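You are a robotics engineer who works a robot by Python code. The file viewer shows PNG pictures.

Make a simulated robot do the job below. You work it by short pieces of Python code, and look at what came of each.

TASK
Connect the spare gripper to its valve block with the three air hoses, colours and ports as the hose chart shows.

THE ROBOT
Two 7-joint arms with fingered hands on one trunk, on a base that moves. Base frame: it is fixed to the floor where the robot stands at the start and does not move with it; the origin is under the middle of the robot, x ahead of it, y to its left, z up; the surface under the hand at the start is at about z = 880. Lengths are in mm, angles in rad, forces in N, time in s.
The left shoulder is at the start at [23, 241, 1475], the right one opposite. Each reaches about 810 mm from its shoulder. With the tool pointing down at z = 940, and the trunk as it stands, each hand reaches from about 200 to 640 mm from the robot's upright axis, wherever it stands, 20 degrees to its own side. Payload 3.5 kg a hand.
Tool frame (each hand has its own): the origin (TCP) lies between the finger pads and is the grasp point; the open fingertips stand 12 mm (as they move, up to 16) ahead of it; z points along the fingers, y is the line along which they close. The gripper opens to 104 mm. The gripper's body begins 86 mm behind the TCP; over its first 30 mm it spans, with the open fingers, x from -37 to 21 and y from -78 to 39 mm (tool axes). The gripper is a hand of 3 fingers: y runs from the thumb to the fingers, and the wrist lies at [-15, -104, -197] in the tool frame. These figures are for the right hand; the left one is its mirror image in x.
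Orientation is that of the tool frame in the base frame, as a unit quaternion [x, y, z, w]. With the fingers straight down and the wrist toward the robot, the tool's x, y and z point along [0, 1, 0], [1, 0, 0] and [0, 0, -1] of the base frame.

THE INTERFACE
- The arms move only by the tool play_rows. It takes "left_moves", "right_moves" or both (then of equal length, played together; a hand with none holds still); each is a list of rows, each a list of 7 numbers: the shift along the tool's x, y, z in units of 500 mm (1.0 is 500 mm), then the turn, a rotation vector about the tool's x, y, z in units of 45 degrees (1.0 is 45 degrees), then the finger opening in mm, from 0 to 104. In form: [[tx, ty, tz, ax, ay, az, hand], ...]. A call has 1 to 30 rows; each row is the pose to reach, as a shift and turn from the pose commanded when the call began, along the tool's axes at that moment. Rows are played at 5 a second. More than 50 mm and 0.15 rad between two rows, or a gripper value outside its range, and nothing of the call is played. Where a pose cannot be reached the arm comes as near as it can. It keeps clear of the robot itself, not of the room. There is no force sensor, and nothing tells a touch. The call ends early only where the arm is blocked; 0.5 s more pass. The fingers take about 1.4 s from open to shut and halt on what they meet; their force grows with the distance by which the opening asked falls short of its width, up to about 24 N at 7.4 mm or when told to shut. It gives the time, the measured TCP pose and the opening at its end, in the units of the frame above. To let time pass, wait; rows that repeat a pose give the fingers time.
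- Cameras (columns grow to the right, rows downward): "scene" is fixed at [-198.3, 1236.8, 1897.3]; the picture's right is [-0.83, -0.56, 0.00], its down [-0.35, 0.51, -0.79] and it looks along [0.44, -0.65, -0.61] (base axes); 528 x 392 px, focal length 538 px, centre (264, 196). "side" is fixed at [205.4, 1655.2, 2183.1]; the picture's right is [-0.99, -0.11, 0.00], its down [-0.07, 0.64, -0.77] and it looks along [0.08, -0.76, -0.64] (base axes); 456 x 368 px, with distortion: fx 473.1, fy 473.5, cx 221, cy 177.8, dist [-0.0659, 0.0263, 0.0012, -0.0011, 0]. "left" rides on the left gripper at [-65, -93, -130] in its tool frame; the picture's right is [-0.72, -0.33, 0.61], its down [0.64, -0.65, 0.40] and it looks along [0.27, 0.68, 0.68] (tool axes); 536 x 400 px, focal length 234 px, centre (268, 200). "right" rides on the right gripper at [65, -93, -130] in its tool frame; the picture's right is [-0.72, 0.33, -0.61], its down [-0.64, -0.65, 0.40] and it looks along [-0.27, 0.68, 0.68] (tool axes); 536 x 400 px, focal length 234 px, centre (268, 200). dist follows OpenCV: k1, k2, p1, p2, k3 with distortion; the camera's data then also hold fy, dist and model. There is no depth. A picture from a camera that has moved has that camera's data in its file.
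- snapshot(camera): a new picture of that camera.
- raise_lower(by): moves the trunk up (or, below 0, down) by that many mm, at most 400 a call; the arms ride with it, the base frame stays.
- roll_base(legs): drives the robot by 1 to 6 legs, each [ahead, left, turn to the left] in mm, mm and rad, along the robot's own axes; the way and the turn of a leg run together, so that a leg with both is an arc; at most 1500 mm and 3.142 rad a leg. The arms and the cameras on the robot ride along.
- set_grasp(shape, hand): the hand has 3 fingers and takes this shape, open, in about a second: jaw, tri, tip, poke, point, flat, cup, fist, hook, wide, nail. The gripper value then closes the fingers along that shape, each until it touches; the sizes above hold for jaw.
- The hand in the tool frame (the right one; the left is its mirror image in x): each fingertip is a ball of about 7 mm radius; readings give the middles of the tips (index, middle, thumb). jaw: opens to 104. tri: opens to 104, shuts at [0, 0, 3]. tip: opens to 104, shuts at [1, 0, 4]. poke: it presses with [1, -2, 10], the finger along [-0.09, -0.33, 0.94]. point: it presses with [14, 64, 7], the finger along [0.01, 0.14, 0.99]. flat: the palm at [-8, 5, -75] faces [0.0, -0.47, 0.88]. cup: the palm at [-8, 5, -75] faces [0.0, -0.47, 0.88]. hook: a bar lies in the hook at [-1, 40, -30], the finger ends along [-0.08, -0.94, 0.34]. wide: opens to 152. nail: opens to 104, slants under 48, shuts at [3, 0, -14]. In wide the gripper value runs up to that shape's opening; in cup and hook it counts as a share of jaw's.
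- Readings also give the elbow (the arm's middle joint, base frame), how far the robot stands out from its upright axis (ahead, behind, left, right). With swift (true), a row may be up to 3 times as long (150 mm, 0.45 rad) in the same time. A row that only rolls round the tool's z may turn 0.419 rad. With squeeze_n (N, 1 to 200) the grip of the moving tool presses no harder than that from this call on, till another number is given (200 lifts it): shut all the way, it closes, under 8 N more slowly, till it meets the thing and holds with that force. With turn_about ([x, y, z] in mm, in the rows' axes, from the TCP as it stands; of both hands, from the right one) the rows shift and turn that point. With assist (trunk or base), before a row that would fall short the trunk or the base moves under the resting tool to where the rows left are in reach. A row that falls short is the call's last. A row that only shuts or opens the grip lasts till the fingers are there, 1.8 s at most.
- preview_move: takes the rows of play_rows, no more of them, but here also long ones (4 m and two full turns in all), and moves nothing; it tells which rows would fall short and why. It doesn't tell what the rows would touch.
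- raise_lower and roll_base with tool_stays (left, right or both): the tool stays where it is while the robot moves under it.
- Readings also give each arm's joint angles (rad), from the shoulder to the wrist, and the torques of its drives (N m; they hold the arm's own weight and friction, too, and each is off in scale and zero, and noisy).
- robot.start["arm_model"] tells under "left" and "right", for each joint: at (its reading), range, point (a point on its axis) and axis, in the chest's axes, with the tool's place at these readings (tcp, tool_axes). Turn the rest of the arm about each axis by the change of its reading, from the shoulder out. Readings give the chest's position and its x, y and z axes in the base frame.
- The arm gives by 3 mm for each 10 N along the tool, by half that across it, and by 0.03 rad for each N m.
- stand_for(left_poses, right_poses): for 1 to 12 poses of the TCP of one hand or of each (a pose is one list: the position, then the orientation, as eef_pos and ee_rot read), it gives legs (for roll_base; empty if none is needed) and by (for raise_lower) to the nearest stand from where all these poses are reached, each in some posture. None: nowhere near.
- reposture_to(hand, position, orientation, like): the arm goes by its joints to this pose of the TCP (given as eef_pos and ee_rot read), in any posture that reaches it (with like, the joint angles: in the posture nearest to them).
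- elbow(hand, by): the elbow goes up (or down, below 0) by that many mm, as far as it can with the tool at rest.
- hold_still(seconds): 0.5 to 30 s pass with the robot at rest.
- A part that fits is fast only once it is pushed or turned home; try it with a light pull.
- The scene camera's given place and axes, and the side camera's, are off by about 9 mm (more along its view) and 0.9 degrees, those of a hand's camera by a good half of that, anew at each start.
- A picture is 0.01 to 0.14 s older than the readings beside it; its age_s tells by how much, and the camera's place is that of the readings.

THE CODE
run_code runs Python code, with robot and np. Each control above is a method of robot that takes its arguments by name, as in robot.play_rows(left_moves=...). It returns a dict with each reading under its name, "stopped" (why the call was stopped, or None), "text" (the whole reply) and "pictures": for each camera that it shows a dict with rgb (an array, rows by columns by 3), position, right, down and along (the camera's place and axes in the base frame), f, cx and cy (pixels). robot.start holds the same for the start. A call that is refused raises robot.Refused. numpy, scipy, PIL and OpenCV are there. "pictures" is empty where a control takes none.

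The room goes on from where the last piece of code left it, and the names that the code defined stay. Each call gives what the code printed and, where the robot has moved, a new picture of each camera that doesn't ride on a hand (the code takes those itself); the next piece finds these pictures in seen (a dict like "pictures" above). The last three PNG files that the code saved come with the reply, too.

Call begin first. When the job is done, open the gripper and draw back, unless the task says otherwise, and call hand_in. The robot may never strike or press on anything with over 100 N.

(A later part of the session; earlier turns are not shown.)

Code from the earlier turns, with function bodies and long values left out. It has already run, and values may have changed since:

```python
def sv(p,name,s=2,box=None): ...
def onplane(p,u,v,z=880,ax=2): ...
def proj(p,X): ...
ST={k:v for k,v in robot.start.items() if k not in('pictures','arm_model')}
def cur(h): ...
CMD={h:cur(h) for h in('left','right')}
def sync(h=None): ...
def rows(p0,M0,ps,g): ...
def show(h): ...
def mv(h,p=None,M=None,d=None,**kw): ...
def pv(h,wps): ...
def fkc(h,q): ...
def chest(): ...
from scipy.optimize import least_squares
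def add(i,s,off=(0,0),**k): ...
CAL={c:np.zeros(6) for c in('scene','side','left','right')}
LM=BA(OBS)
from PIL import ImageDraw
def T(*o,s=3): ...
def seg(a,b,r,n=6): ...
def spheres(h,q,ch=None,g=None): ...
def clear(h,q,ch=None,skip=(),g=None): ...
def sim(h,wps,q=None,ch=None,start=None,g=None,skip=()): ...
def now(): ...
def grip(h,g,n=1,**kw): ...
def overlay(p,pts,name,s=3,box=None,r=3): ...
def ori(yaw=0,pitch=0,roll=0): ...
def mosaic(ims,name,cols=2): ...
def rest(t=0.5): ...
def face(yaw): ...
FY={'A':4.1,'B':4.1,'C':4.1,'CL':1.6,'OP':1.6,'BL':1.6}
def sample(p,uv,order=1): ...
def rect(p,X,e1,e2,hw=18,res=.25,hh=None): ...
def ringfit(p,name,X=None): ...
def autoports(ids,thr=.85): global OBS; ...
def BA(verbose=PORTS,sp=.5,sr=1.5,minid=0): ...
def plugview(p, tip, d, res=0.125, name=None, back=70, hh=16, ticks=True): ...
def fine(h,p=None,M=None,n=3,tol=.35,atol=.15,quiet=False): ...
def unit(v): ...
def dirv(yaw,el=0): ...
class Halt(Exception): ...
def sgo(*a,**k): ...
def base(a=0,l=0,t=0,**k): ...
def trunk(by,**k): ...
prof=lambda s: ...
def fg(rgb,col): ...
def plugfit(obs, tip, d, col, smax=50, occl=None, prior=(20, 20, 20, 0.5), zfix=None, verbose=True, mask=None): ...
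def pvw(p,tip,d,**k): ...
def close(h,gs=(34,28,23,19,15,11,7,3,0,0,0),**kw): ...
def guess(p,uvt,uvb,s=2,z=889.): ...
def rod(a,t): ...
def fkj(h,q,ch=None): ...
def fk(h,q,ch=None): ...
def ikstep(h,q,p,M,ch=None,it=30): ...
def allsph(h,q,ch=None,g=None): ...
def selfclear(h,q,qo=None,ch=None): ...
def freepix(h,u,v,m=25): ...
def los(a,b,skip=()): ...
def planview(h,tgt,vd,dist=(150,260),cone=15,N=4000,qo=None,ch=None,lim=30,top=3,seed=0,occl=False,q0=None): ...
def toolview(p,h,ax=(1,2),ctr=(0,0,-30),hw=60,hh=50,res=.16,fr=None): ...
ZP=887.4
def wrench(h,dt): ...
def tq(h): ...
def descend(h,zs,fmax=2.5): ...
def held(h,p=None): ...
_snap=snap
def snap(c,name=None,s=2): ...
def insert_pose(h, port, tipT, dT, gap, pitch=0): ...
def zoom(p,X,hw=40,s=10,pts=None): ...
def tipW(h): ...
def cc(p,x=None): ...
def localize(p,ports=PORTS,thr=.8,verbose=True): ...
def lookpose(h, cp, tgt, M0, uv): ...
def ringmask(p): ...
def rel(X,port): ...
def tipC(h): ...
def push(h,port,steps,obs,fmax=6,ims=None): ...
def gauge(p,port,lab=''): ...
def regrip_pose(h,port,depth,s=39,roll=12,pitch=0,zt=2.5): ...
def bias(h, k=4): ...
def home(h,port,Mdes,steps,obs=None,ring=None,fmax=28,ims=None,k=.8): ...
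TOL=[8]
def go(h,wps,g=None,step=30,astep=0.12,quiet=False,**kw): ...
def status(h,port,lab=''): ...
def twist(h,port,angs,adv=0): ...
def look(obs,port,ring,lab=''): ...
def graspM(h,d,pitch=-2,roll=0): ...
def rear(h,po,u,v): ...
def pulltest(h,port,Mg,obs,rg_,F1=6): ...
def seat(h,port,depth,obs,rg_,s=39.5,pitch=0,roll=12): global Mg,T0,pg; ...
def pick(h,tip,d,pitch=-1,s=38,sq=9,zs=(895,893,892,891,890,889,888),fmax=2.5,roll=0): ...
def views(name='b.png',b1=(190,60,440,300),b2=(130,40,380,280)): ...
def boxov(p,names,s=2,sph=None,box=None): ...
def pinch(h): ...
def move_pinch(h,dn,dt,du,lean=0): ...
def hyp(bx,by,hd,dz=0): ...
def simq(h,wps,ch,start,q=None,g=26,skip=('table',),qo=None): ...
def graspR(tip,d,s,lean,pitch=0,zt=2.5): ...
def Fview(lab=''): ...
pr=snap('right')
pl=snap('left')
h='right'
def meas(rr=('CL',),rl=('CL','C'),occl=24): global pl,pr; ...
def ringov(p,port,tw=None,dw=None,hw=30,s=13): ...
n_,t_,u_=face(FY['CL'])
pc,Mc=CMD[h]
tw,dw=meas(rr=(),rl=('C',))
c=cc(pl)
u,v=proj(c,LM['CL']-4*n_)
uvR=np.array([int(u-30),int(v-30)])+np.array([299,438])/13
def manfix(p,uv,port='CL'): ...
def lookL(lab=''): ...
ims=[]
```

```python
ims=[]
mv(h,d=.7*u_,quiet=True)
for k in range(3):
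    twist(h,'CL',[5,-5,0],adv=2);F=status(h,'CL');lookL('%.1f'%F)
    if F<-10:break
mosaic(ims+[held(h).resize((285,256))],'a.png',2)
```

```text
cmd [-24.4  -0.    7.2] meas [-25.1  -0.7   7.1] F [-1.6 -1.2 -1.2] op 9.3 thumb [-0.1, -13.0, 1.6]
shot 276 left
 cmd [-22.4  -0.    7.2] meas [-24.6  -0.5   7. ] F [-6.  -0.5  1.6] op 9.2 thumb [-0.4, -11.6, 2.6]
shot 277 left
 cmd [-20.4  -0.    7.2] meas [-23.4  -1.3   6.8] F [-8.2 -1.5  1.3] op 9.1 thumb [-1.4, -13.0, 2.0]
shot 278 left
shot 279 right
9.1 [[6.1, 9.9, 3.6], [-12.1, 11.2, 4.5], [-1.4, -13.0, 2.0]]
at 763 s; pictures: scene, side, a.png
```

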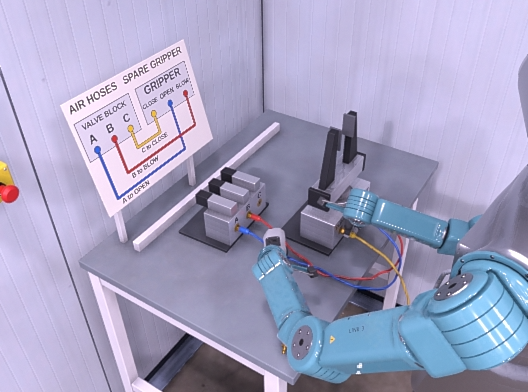

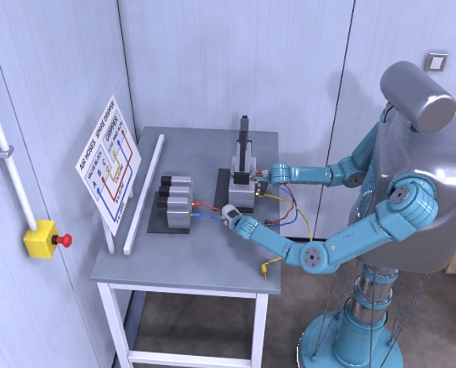

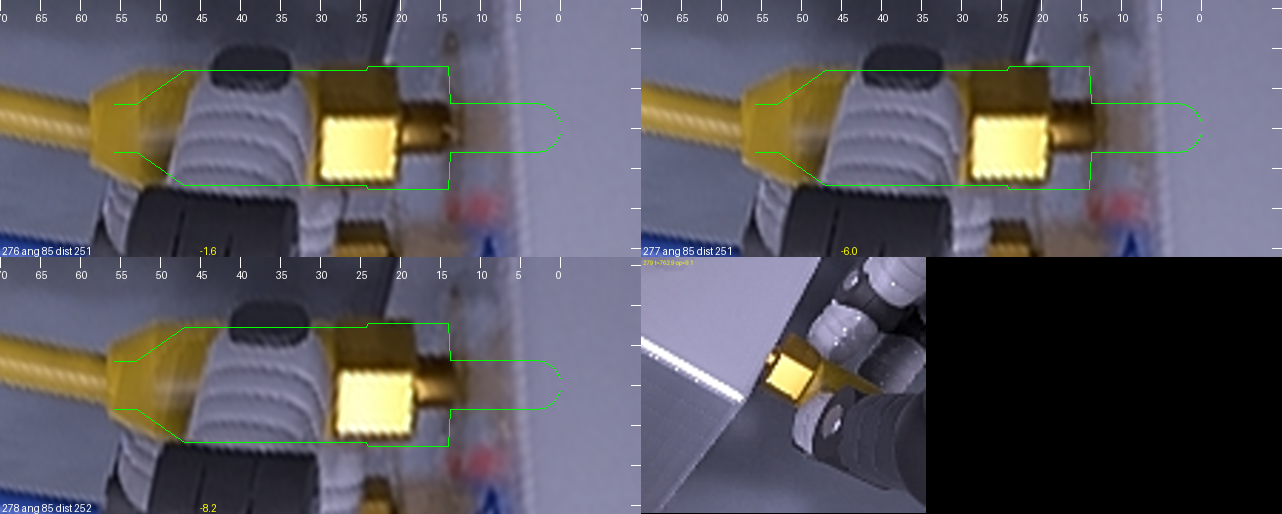

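```python
ims=[]
for k in range(5):
    twist(h,'CL',[6,-6,0],adv=2);F=status(h,'CL');lookL('%.1f'%F)
    if F<-17 or ST['right_opening']<6.5:break
mosaic(ims+[held(h).resize((285,256))],'a.png',2)
```

```text
cmd [-18.4  -0.    7.2] meas [-22.2  -1.5   8.5] F [-9.5 -0.6  1.8] op 8.7 thumb [-1.4, -13.0, 2.0]
shot 280 left
 cmd [-16.4  -0.    7.2] meas [-21.6  -2.3   7.6] F [-11.   -0.3   2.2] op 9.7 thumb [-1.4, -13.0, 2.0]
shot 281 left
 cmd [-14.4  -0.    7.2] meas [-17.7  -1.2   9.2] F [-8.3 -0.6  6.1] op 10.8 thumb [0.2, -12.4, 1.6]
shot 282 left
 cmd [-12.4  -0.    7.2] meas [-14.2  -1.4   9.3] F [-9.8 -0.2  6.8] op 11.7 thumb [-1.0, -12.2, 2.5]
shot 283 left
 cmd [-10.4  -0.    7.2] meas [-13.3  -1.   11.4] F [-9.3 -0.3  6.3] op 10.1 thumb [0.3, -12.4, 3.1]
shot 284 left
shot 285 right
10.0 [[6.5, 9.4, 3.7], [-12.5, 9.9, 2.5], [0.8, -12.8, 1.9]]
at 778 s; pictures: scene, side, a.png
```

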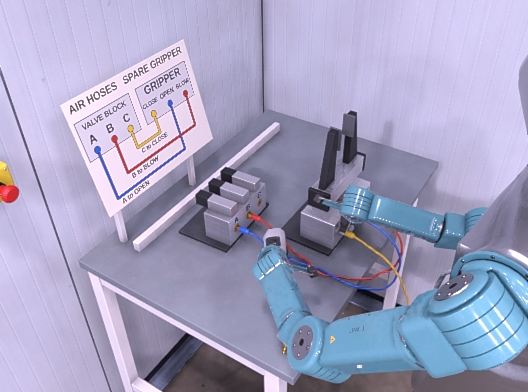

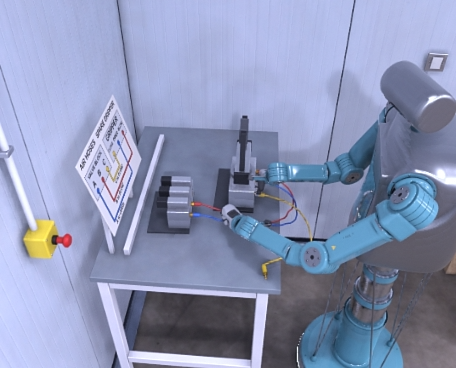

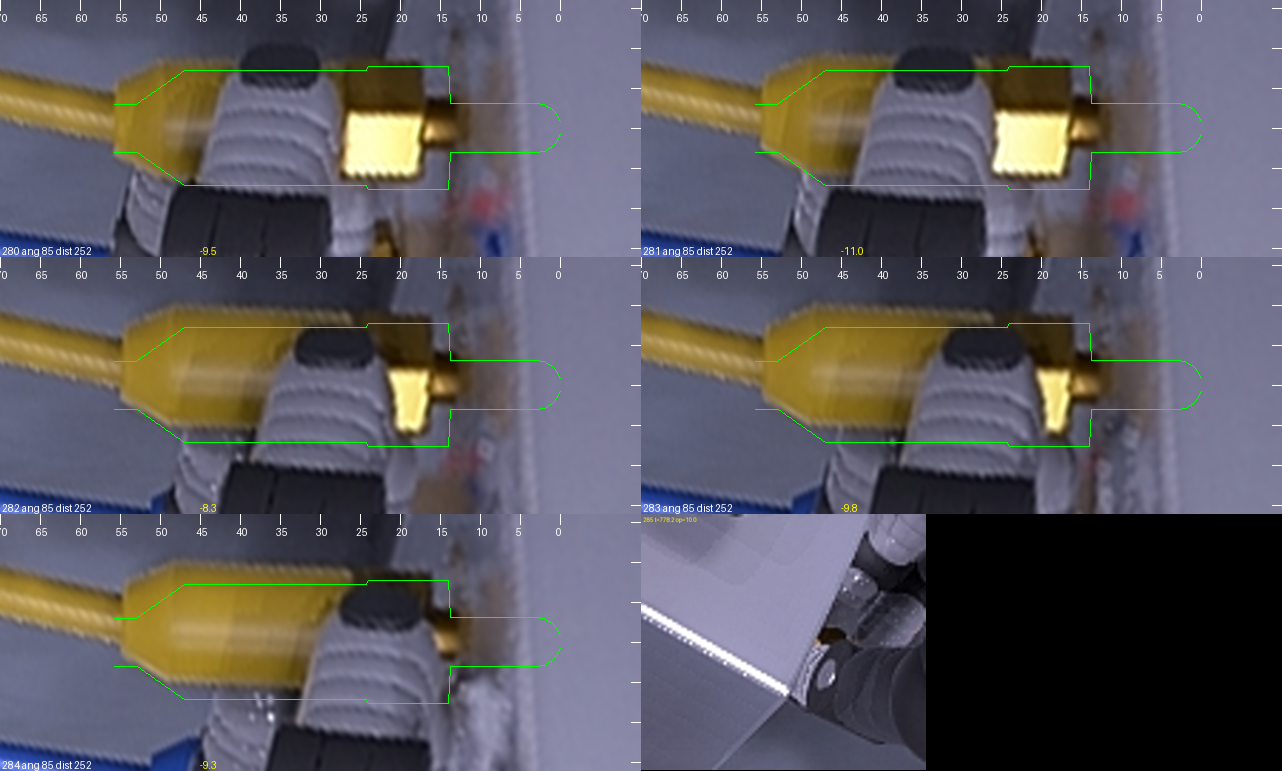

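```python
mv(h,d=-3*n_+1.5*u_,quiet=True);grip(h,27,n=4);rest()
ims=[];lookL('open')
def regripR(port,depth,s=37,roll=14,zt=2.5,pitch=0):
    n,t,up=face(FY[port]);M=ori(FY[port]-90,pitch,roll);X=LM[port]+(depth-s)*n
    return X-M@np.array([0,-1.,zt]),M
pg,Mg=regripR('CL',12)
mv(h,pg-10*n_+2*u_,Mg,step=4);TOL[0]=8;bias(h)
mv(h,pg,Mg,step=4);rest();lookL('pre');print(rel(CMD[h][0],'CL'),rel(cur(h)[0],'CL'))
mosaic(ims+[held(h)],'a.png',2)
```

```text
right opening 29.0 [[6.2, 20.9, 4.2], [-10.9, 20.7, 4.4], [0.8, -20.4, 2.9]]
shot 286 left
right t 783.4 pos [198.2 248.8 933.2] err [-0.3  0.8 -1. ] rot err deg [-0.1 -0.  -0.1] open 29.0 elbow [-128.1, 250.4, 1083.7] q [0.34, 0.03, -0.5, 1.55, -0.53, -1.78, 1.85]
bias [-0.5 -0.5 -0.3] [0.6 0.7 1. ]
right t 786.5 pos [208.4 247.4 932.1] err [-0.1 -0.9 -0.1] rot err deg [-0.  -0.  -0.2] open 28.7 elbow [-114.3, 255.4, 1086.9] q [0.37, 0.02, -0.49, 1.5, -0.53, -1.76, 1.86]
shot 287 left
[-25.6  -1.    2.4] [-25.9  -2.1   2.3]
shot 288 right
28.7 [[6.2, 20.9, 4.2], [-10.9, 20.7, 4.4], [0.8, -20.4, 2.9]]
at 787 s; pictures: scene, side, a.png
```

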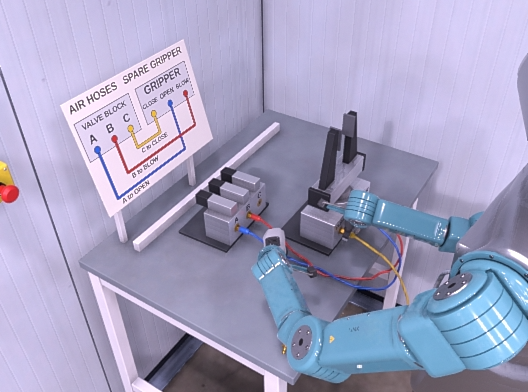

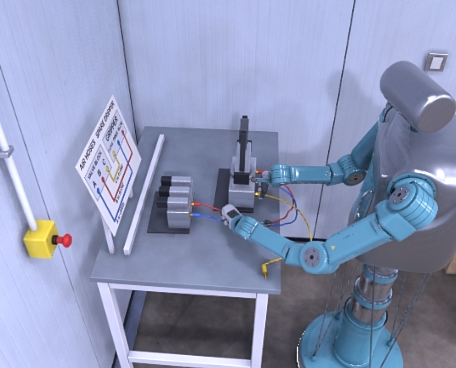

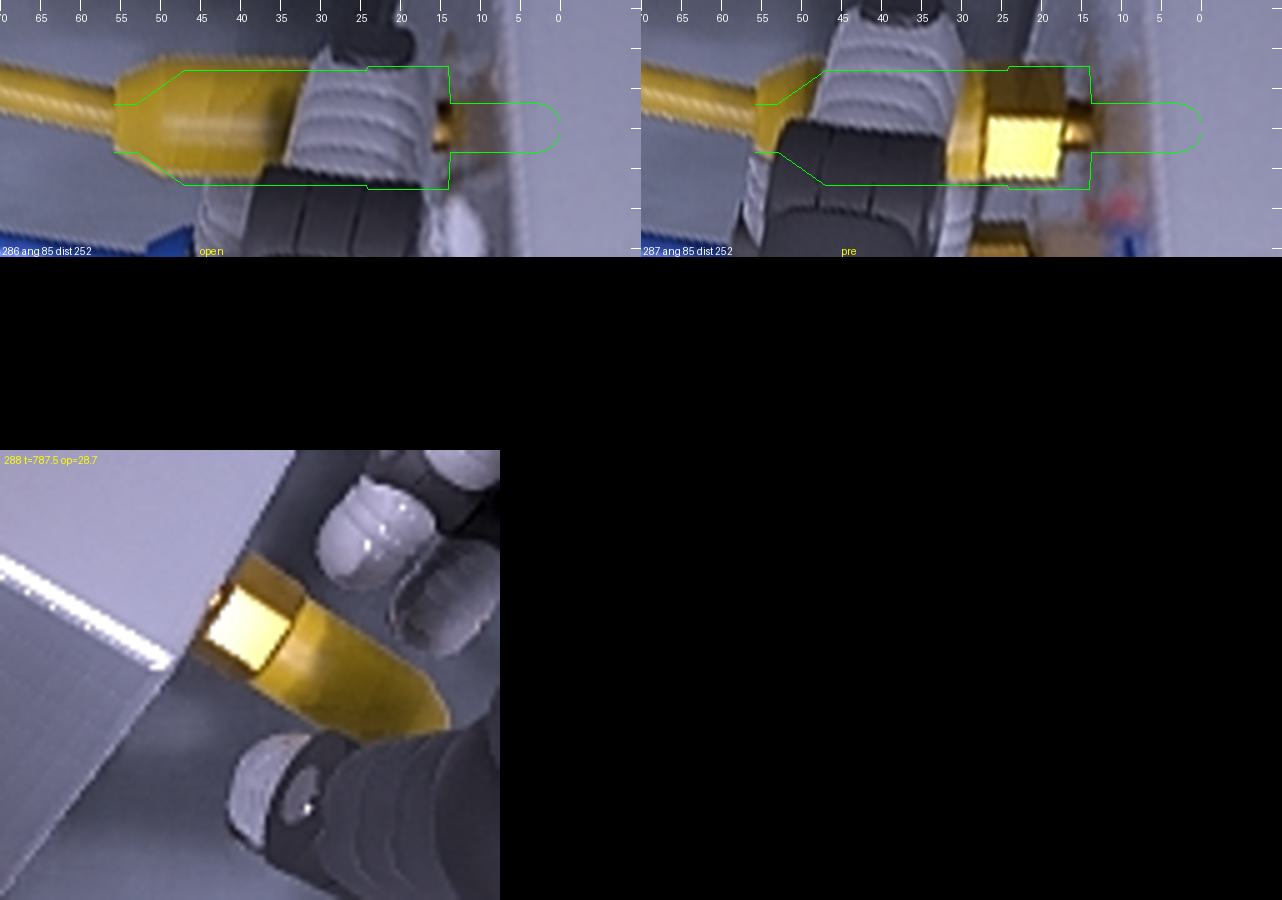

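```python
mv(h,d=-1.5*n_+.5*t_-.5*u_,quiet=True);rest();T0=tq(h);TOL[0]=30;ims=[]
grip(h,0,squeeze_n=22);rest();status(h,'CL');lookL('shut')
mv(h,d=1.0*u_,quiet=True)
home(h,'CL',Mg,[3,3,2],fmax=13);lookL('home')
for k in range(3):
    m0=rel(cur(h)[0],'CL')[0]
    twist(h,'CL',[7,-7,0],adv=2);F=status(h,'CL');lookL('%.1f'%F)
    if F<-19 or rel(cur(h)[0],'CL')[0]>-19:break
mosaic(ims+[held(h).resize((285,256))],'a.png',2)
```

```text
right opening 11.0 [[5.8, 12.2, 4.6], [-10.1, 14.0, 3.3], [0.5, -16.0, 3.0]]
 cmd [-27.1  -0.5   1.9] meas [-27.5  -2.3   2.3] F [ 0.  -0.6 -0.2] op 9.6 thumb [0.1, -12.7, 2.6]
shot 289 left
cmd [-24.1  -0.5   2.9] meas [-26.   -1.6   2.5] rot [-0.2  0.3  0.1] F [-6.5  0.  -1.7] op 8.7
cmd [-21.1  -0.5   2.9] meas [-25.4  -1.6   1.9] rot [ 0.1  0.4 -0.3] F [-13.7  -2.2   1.8] op 8.8
shot 290 left
 cmd [-19.1  -0.5   2.9] meas [-21.1  -0.2   2.4] F [-6.7  0.3  1.1] op 8.6 thumb [-1.3, -12.6, 3.6]
shot 291 left
 cmd [-17.1  -0.5   2.9] meas [-19.4  -0.9   3.5] F [-11.5  -0.1   2.2] op 8.8 thumb [-1.3, -12.6, 3.6]
shot 292 left
 cmd [-15.1  -0.5   2.9] meas [-18.7  -1.7   1.8] F [-10.7  -1.1   2.3] op 8.9 thumb [-1.3, -12.6, 3.6]
shot 293 left
shot 294 right
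8.4 [[3.8, 10.6, 3.5], [-12.1, 10.1, 2.7], [-1.3, -12.6, 3.6]]
at 802 s; pictures: scene, side, a.png
```

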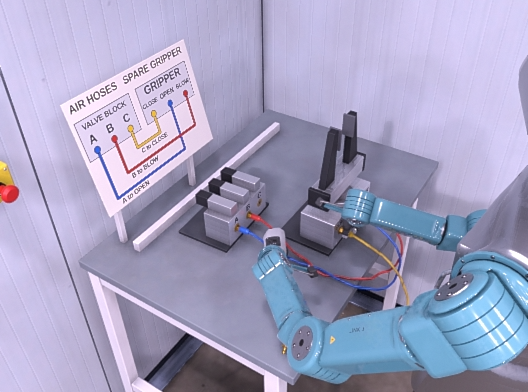

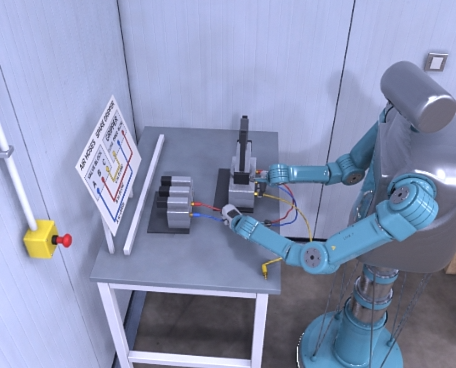

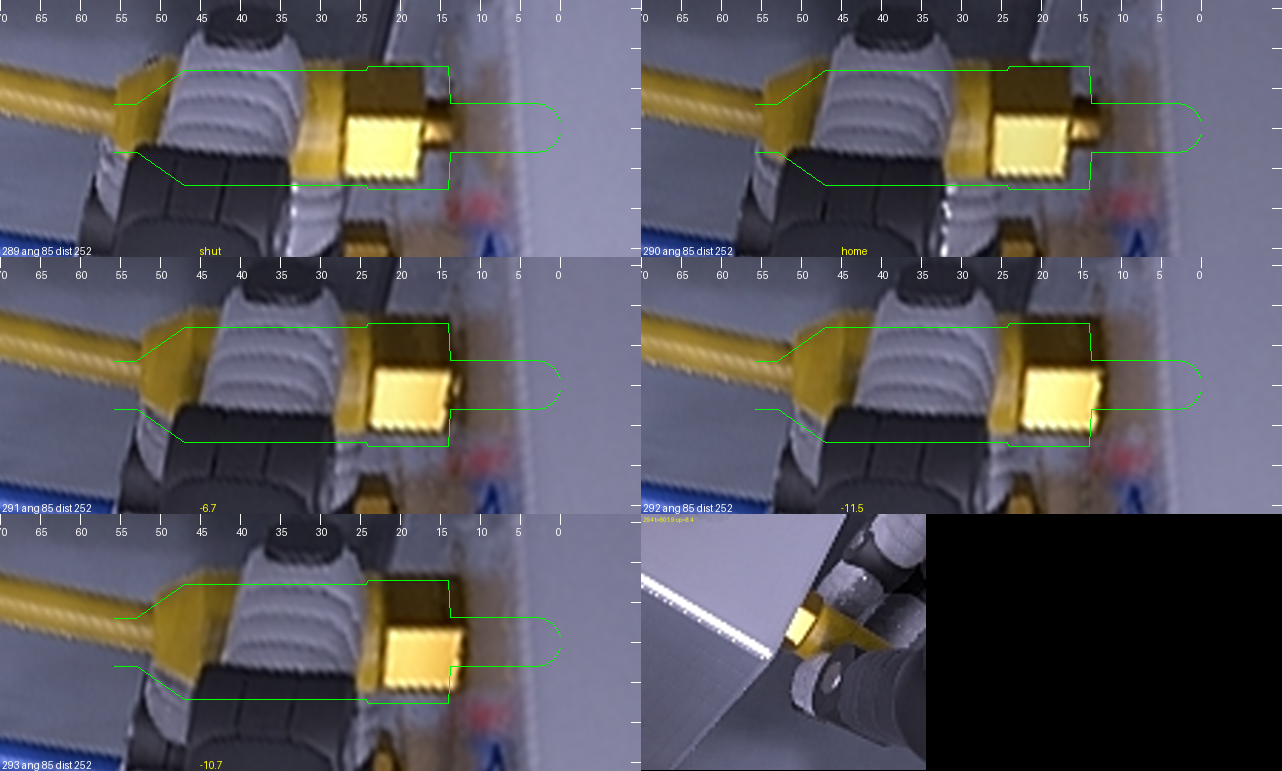

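```python
ims=[]
home(h,'CL',Mg,[2,1.5],fmax=17);twist(h,'CL',[4,-4,0]);F=status(h,'CL');lookL('push %.1f'%F)
for k in range(10):
    home(h,'CL',Mg,[-3 if k<3 else -1.5]);F=wrench(h,tq(h)-T0)@n_
    if F>6:break
lookL('pull %.1f'%F)
twist(h,'CL',[5,-5,0]);F2=status(h,'CL');p=lookL('after twist %.1f'%F2)
ims.append(gauge(p,'OP','blue'))
mosaic(ims,'a.png',2)
```

```text
cmd [-13.1  -0.5   2.9] meas [-18.6  -1.9   1.6] rot [-0.2  0.2  0. ] F [-15.9  -0.1   3.4] op 8.9
cmd [-11.6  -0.5   2.9] meas [-18.3  -2.    1.5] rot [ 0.1  0.2 -0.2] F [-19.1  -1.2   4.8] op 8.9
 cmd [-11.6  -0.5   2.9] meas [-19.3  -0.8   2.3] F [-17.2  -0.7   3.2] op 9.8 thumb [-3.5, -11.9, 2.2]
shot 295 left
cmd [-14.6  -0.5   2.9] meas [-19.8  -0.8   2.2] rot [-0.2  0.1  0. ] F [-13.6  -0.1   4. ] op 9.5
cmd [-17.6  -0.5   2.9] meas [-19.1  -0.5   3. ] rot [-0. -0.  0.] F [-6.6 -1.1  0.7] op 9.4
cmd [-20.6  -0.5   2.9] meas [-20.   -1.4   2.4] rot [-0.2 -0.3  0.1] F [-1.8 -1.3  0.7] op 9.5
cmd [-22.1  -0.5   2.9] meas [-20.4  -1.3   2.6] rot [-0.1 -0.4  0.4] F [ 2.5 -0.5 -1.5] op 9.2
cmd [-23.6  -0.5   2.9] meas [-21.5   0.5   3.4] rot [ 0.3 -0.4 -0.3] F [ 4.2  0.  -0.8] op 9.2
cmd [-25.1  -0.5   2.9] meas [-21.9   0.6   3.5] rot [ 0.2 -0.1  0. ] F [ 8.5  0.3 -2.4] op 9.1
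shot 296 left
 cmd [-25.1  -0.5   2.9] meas [-21.9  -1.4   3. ] F [ 5.7 -0.1 -0.4] op 9.2 thumb [0.0, -13.0, 3.0]
shot 297 left
at 811 s; pictures: scene, side, a.png
```

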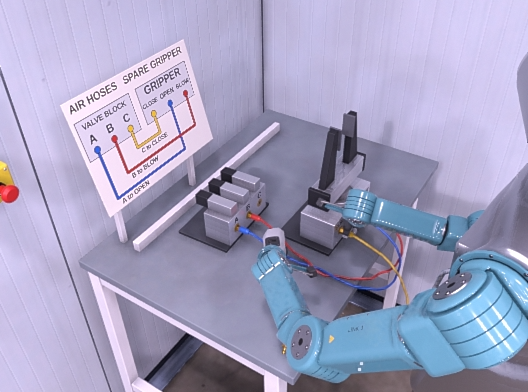

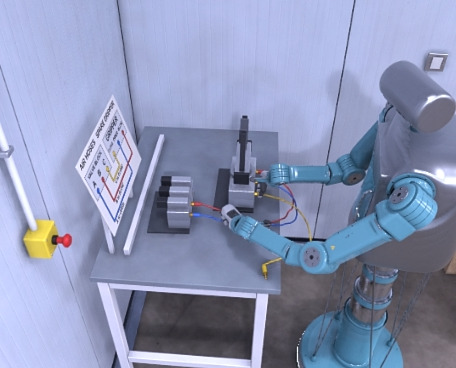

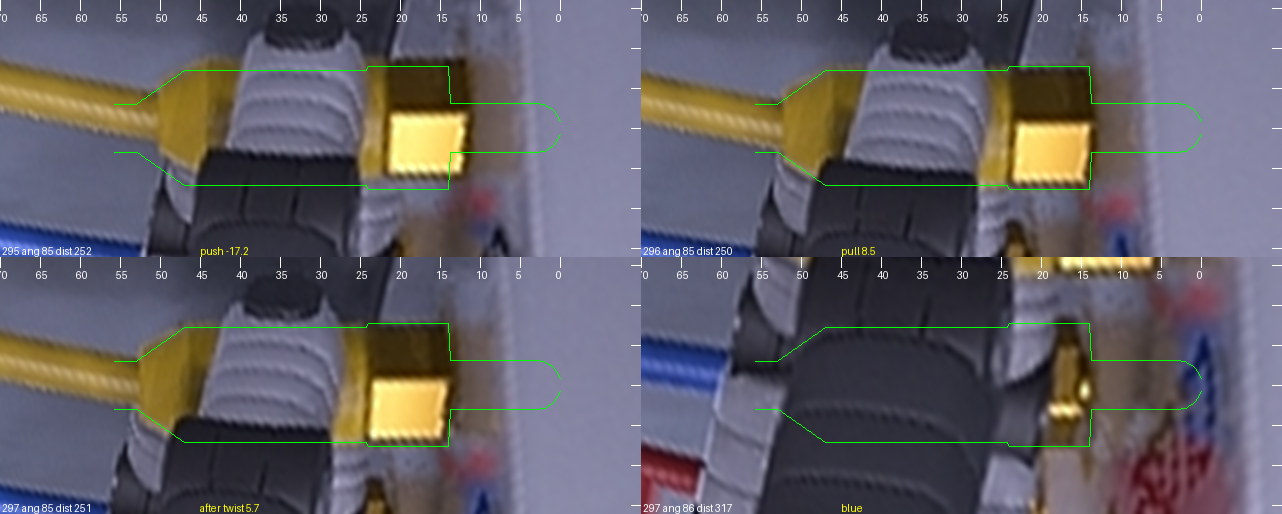

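```python
ims=[]
home(h,'CL',Mg,[2,2]);grip(h,30,n=4);rest();TOL[0]=8
mv(h,d=[-6,0,38],step=8,quiet=True);mv(h,d=[-45,0,30],step=12)
p=lookL('free');ims.append(gauge(p,'OP','blue'));ims.append(gauge(p,'BL','red'))
pr=snap('right');localize(pr,('CL','OP','BL'),thr=.6);ims.append(gauge(pr,'CL','own'))
mosaic(ims,'a.png',2);sv(pr,'b.png',2)
```

```text
cmd [-23.1  -0.5   2.9] meas [-21.6  -1.5   2.5] rot [-0.5  0.3 -0.2] F [ 3.4 -0.1 -0.2] op 9.2
cmd [-21.1  -0.5   2.9] meas [-20.5  -0.5   3.2] rot [ 0.5 -0.  -0.3] F [-0.5 -0.2  1.1] op 9.2
right opening 30.3 [[5.6, 22.6, 4.0], [-11.7, 22.5, 4.4], [0.0, -22.5, 3.1]]
right t 817.5 pos [ 160.3  248.4 1001.3] err [-1.7 -0.5  0.6] rot err deg [ 0.1 -0.1 -0. ] open 30.3 elbow [-137.9, 248.8, 1078.8] q [0.3, 0.05, -0.48, 1.87, -0.57, -2.01, 1.7]
shot 298 left
shot 299 right
no ring
at 818 s; pictures: scene, side, a.png, b.png
```

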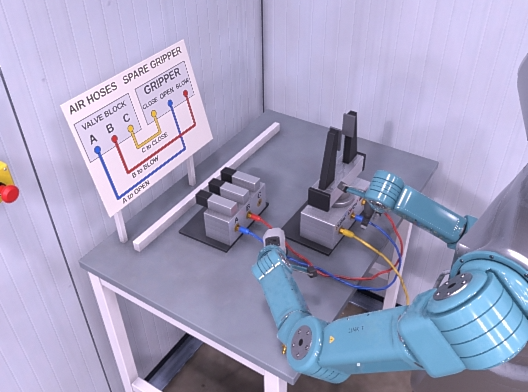

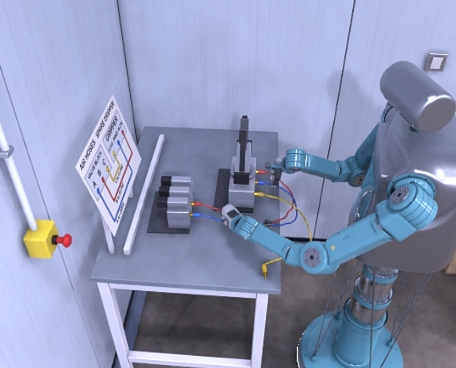

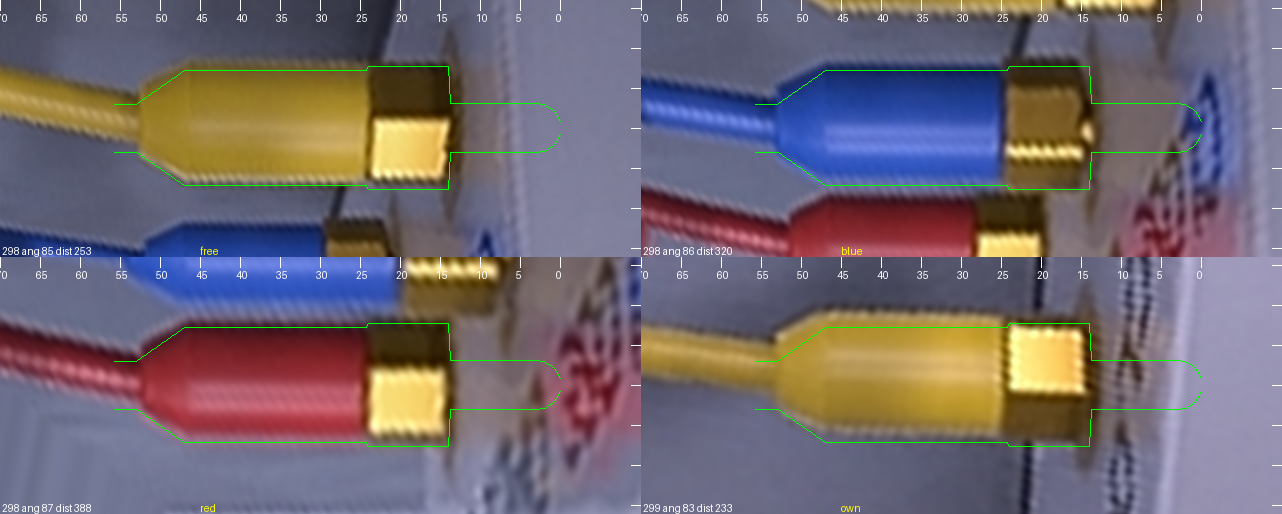

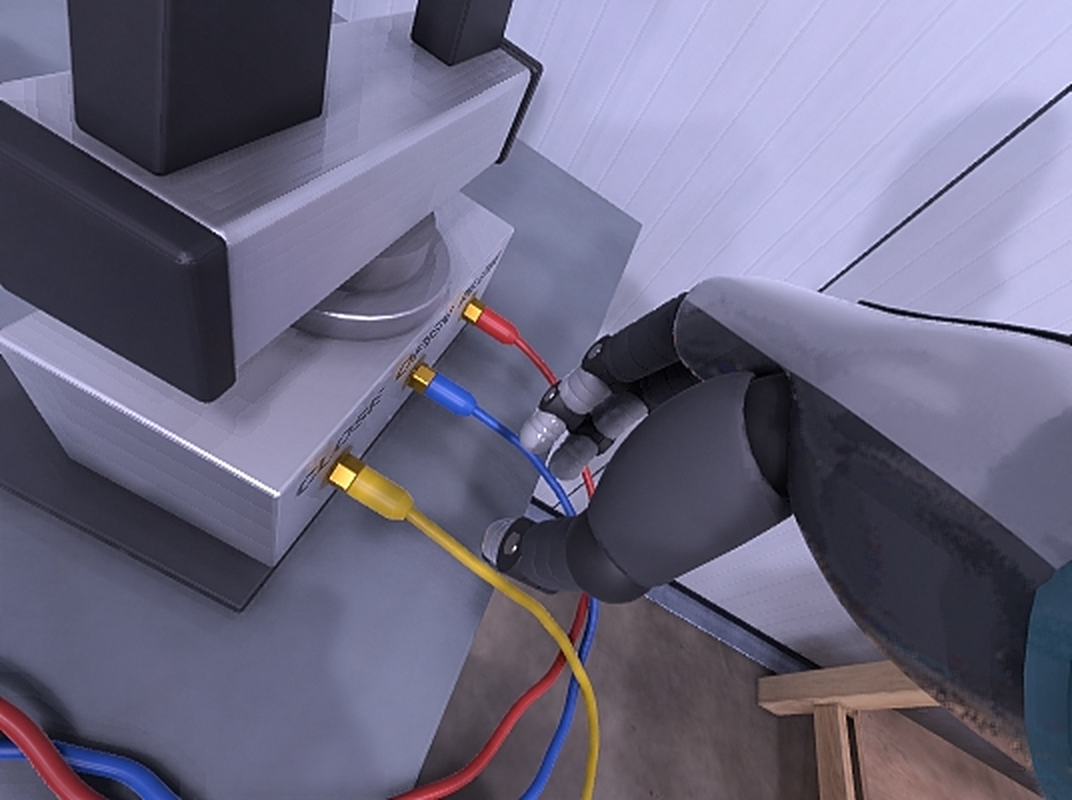

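```python
ps=snap('side');a=onplane(cc(ps),265.5,277,887);b_=onplane(cc(ps),263.5,264.5,887);print(a,b_)
w=[([130,235,1040],ori(-60,-5,5)),([140,200,1110],ori(-15,-10,0))]
pv('right',w);sgo('right',w,lim=30)
Fd=dirv(100);Mg=graspM('left',Fd,-1,0)
wl=[([300,480,1000],ori(-30,-20,0)),([230,590,1000],ori(0,-5,0)),([185,625,950],Mg)]
q=sim('left',wl);print(selfclear('left',q));pv('left',wl)
grip('left',40,n=1)
sgo('left',wl,lim=25);rest()
pl=snap('left','a.png')
```

```text
shot 300 side
[172.4 624.2 887. ] [181.7 570.  887. ]
every row is in reach
right fingertips at the last pose, as now bent (base frame): [[162.0, 200.0, 1110.0], [158.0, 184.0, 1110.0], [118.0, 206.0, 1103.0]]
right t 822.6 pos [ 138.8  200.6 1109.1] err [-1.2  0.6 -0.9] rot err deg [ 0.  -0.2 -0.2] open 30.3 elbow [-189.0, 120.2, 1107.8] q [0.21, 0.49, -0.2, 2.42, 0.17, -1.7, 0.57]
  clear [(91, 'fing', 'gfing'), (96, 'fing', 'grail'), (108, 'palm', 'gfing'), (134, 'thumb', 'grail')]
sim left ikerr 0.001 q [0.04, 0.15, -0.41, 2.03, -0.3, -1.47, 0.71] elbow [-146.5  770.1 1064.2] [(44, 'thumb', 'table'), (49, 'fing', 'table'), (117, 'fing', 'gbody'), (117, 'palm', 'table'), (124, 'cam', 'table')]
(248, 29)
every row is in reach
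left fingertips at the last pose, as now bent (base frame): [[189.0, 619.0, 945.0], [184.0, 635.0, 946.0], [182.0, 625.0, 947.0]]
left opening 39.1 [[-6.4, 27.3, 4.2], [11.0, 27.2, 3.8], [0.3, -28.3, 3.4]]
left t 828.6 pos [184.9 625.9 948.9] err [-0.1  0.9 -1.1] rot err deg [-0.4 -0.2 -0.1] open 39.2 elbow [-136.6, 791.1, 1069.9] q [0.07, 0.23, -0.47, 2.03, -0.26, -1.48, 0.8]
  clear [(53, 'thumb', 'table'), (54, 'fing', 'table'), (128, 'palm', 'table'), (171, 'cam', 'table')]
shot 301 left
at 829 s; pictures: scene, side, a.png
```

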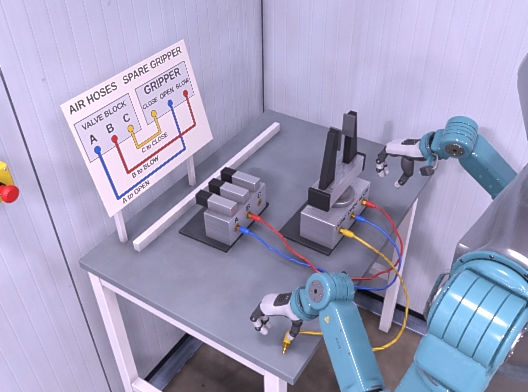

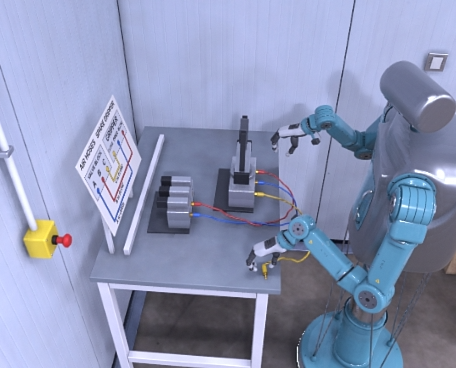

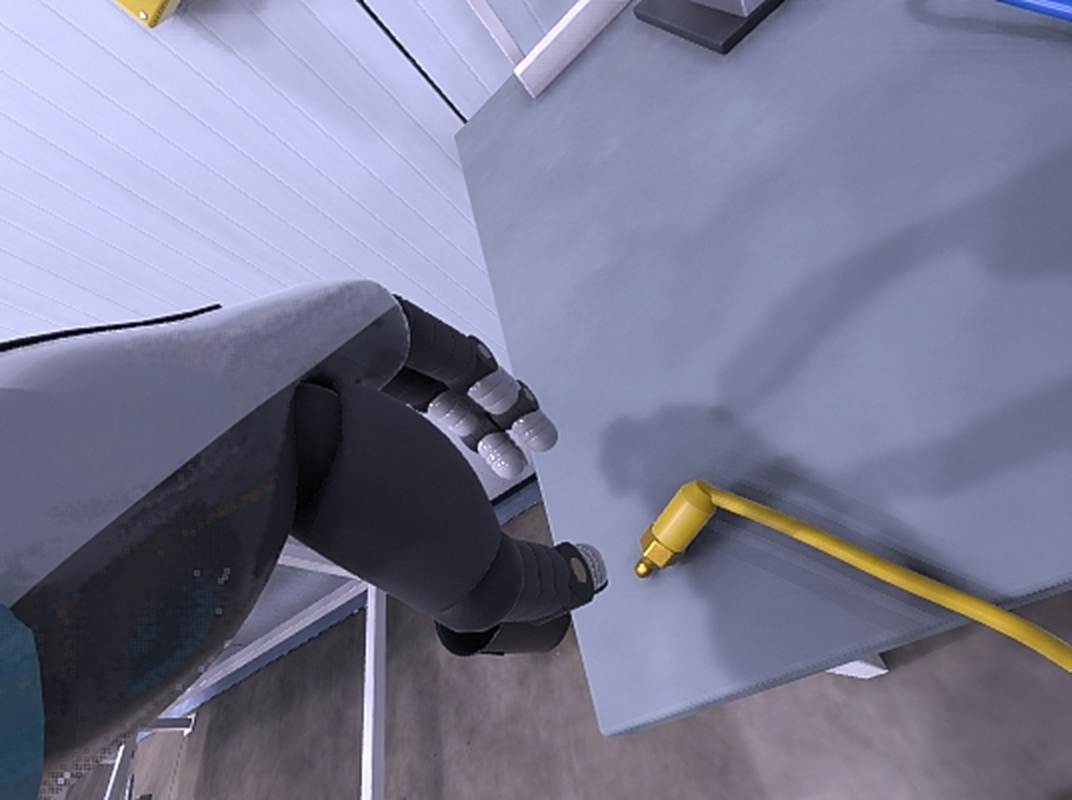

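```python
h='left'
t0,d0=guess(pl,(640,574),(697,483),z=887.4)
tip,d=plugfit([(pl,None)],t0,d0,'yellow',zfix=ZP,smax=46)
sgo(h,[([215,660,935],ori(-25,-20,0))],lim=20,step=15);rest();pl2=snap('left','b.png')
tip2,d2=plugfit([(pl2,None)],tip,d,'yellow',zfix=ZP,smax=46)
tip3,d3=plugfit([(pl,None),(pl2,None)],tip,d,'yellow',smax=46)
mosaic([pvw(pl,tip3,d3),pvw(pl2,tip3,d3),pvw(pl,tip,d),pvw(pl2,tip,d)],'a.png',2)
```

```text
[167.7 625.7 887.4] [192.3 588.2 887.4] 44.921378313450134
tip [167.31, 627.93, 887.4] dir [-0.427, 0.904, -0.0] yaw 115.3 el -0.0 rms 0.203
left t 831.5 pos [214.7 659.4 934.5] err [-0.3 -0.6 -0.5] rot err deg [-0.2 -0.1  0.1] open 39.2 elbow [-143.8, 916.0, 1125.2] q [-0.04, 0.68, -0.48, 1.94, 0.09, -0.59, 0.56]
  clear [(29, 'thumb', 'table'), (48, 'fing', 'table'), (110, 'palm', 'table'), (126, 'cam', 'table')]
shot 302 left
tip [167.4, 627.81, 887.41] dir [-0.455, 0.89, -0.0] yaw 117.1 el -0.0 rms 0.188
tip [169.91, 628.33, 882.31] dir [-0.161, 0.86, -0.485] yaw 100.6 el -29.0 rms 0.106
at 832 s; pictures: scene, side, b.png, a.png
```

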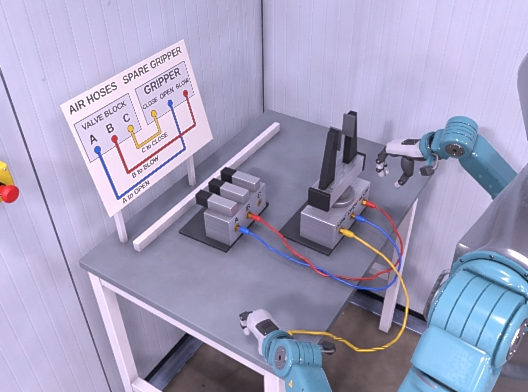

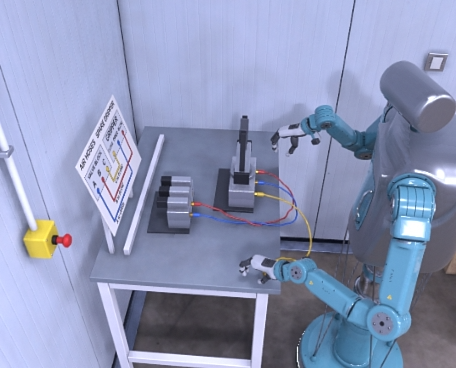

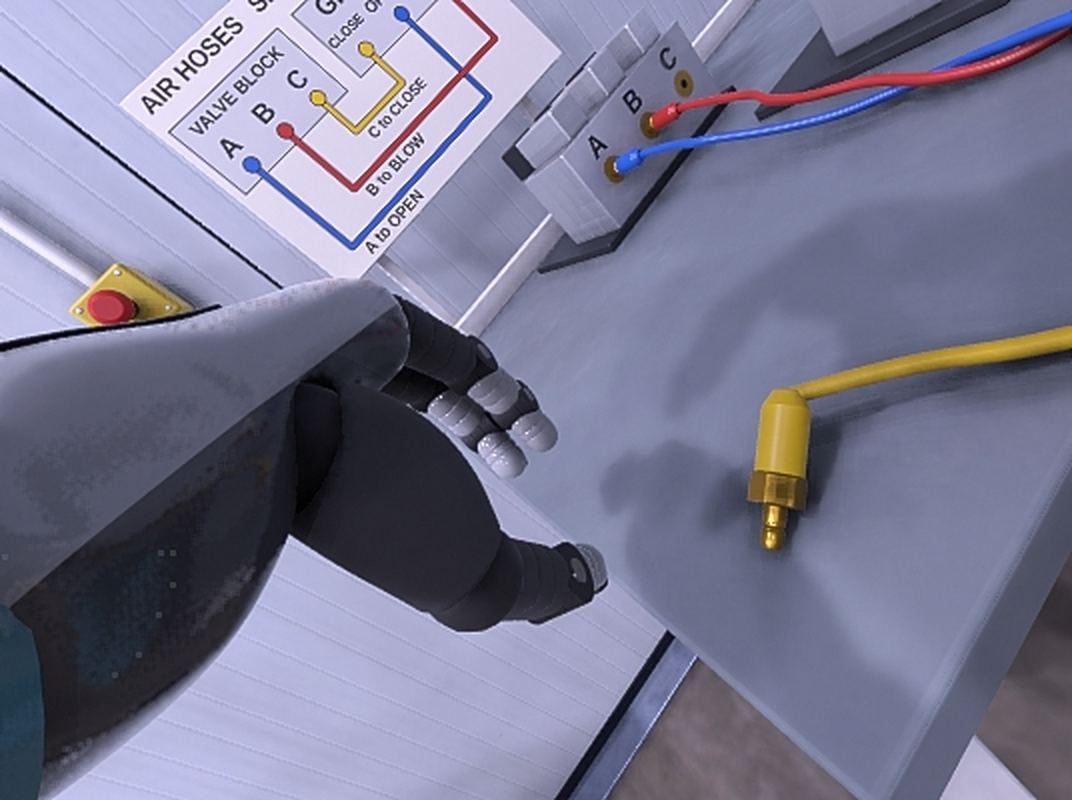

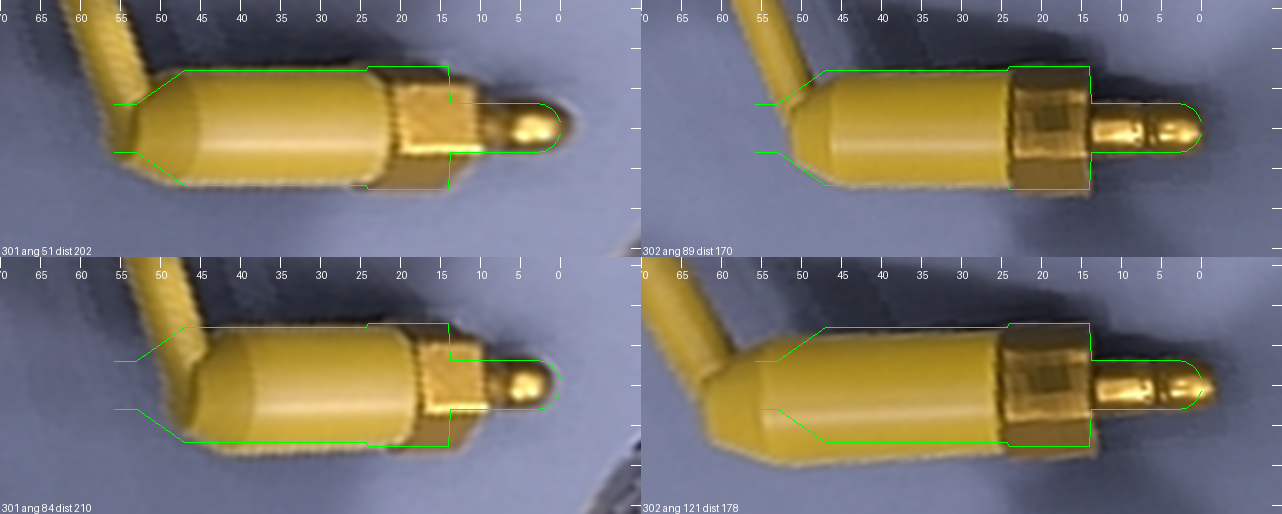

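```python
tip,d=tip3,d3
pg,Mg=graspR(tip,d,38,12,-3,zt=2.0);print(pg,[(pg+Mg@np.array(x)).round(1).tolist() for x in([-6,22,4],[11,22,4],[0,-23,3])])
wl=[(pg+[0,15,55],Mg),(pg-25*Mg[:,2],Mg)]
q=sim(h,wl+[(pg,Mg)]);print(selfclear(h,q));pv(h,wl+[(pg,Mg)])
sgo(h,wl,lim=12,step=12,astep=.08);bias(h);rest()
pl3=snap('left')
tip,d=plugfit([(pl,None),(pl2,None),(pl3,None)],tip,d,'yellow',smax=46)
pc,Mc=cur(h);print('in tool',Mc.T@(tip-38*d-pc))
mosaic([held(h,pl3),pvw(pl3,tip,d)],'a.png',2)
```

```text
[176.2 596.3 902.7] [[199.2, 593.6, 901.7], [196.5, 609.6, 896.8], [154.0, 591.2, 898.6]]
sim left ikerr 0.0 q [-0.1, 0.22, -0.4, 1.94, -0.18, -1.04, 0.93] elbow [-183.9  797.8 1066.9] [(6, 'fing', 'table'), (6, 'thumb', 'table'), (77, 'palm', 'table'), (118, 'wrist', 'table'), (138, 'cam', 'table')]
(273, 34)
every row is in reach
left fingertips at the last pose, as now bent (base frame): [[204.0, 594.0, 901.0], [202.0, 610.0, 896.0], [149.0, 590.0, 898.0]]
left t 835.9 pos [174.6 602.2 925.4] err [ 1.  -1.  -1.1] rot err deg [-0.2 -0.1  0.1] open 39.2 elbow [-181.8, 804.5, 1069.1] q [-0.1, 0.25, -0.39, 2.03, -0.15, -1.11, 0.93]
  clear [(29, 'fing', 'table'), (29, 'thumb', 'table'), (100, 'palm', 'table'), (140, 'wrist', 'table')]
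bias [-0.3 -1.1 -0.8] [0.8 0.9 0.2]
shot 303 left
tip [170.91, 628.21, 880.95] dir [-0.193, 0.884, -0.426] yaw 102.3 el -25.2 rms 0.194
in tool [ 0.3  2.7 29.9]
39.2 [[-6.4, 27.3, 4.2], [11.0, 27.2, 3.8], [0.3, -28.3, 3.4]]
at 838 s; pictures: scene, side, a.png
```

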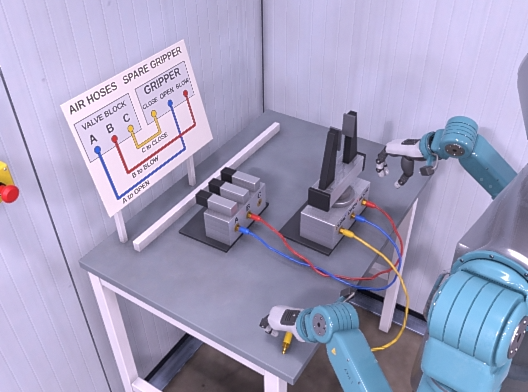

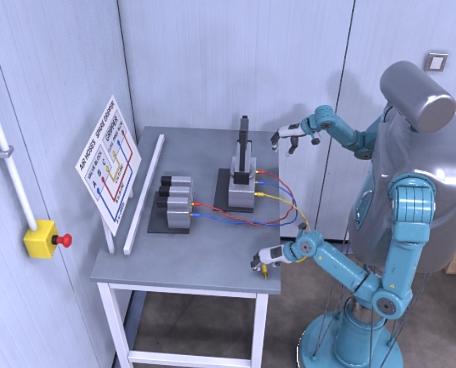

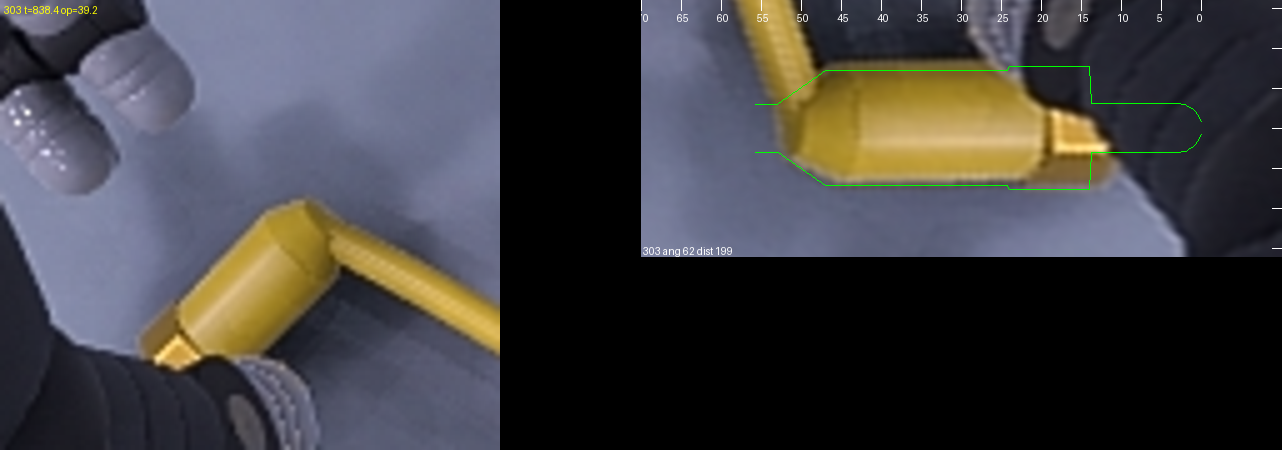

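```python
tip=np.array([170.3,628.2,881.8]);d=dirv(101.5,-27)
pg,Mg=graspR(tip,d,38,12,-3,zt=1.5)
grip(h,30,n=3);T0=tq(h)
mv(h,pg-10*Mg[:,2],Mg,step=6,quiet=True);mv(h,pg,Mg,step=4);rest();print(wrench(h,tq(h)-T0))
ims=[held(h)]
grip(h,0,squeeze_n=14);rest();ims.append(held(h))
mv(h,d=[4,0,20],step=5,quiet=True);rest(1);ims.append(held(h));mosaic(ims,'a.png',3)
```

```text
left opening 29.5 [[-5.8, 21.9, 3.3], [11.1, 21.6, 4.1], [-0.3, -22.1, 2.6]]
left t 841.8 pos [178.4 594.7 900.3] err [ 1.1 -0.8 -0.2] rot err deg [-0.3  0.1  0.1] open 29.5 elbow [-181.0, 791.9, 1063.6] q [-0.09, 0.2, -0.41, 1.92, -0.23, -1.07, 0.95]
[-0.3  0.8  0.3]
shot 304 left
29.5 [[-5.8, 21.9, 3.3], [11.1, 21.6, 4.1], [0.4, -23.3, 3.2]]
left opening 13.3 [[-6.0, 11.6, 3.2], [11.0, 10.9, 2.9], [-0.5, -13.7, 1.9]]
shot 305 left
12.4 [[-6.0, 11.6, 3.2], [9.6, 11.0, 3.7], [-0.5, -13.7, 1.9]]
shot 306 left
11.9 [[-6.0, 11.6, 3.2], [10.4, 11.3, 2.9], [-0.5, -13.7, 1.9]]
at 847 s; pictures: scene, side, a.png
```

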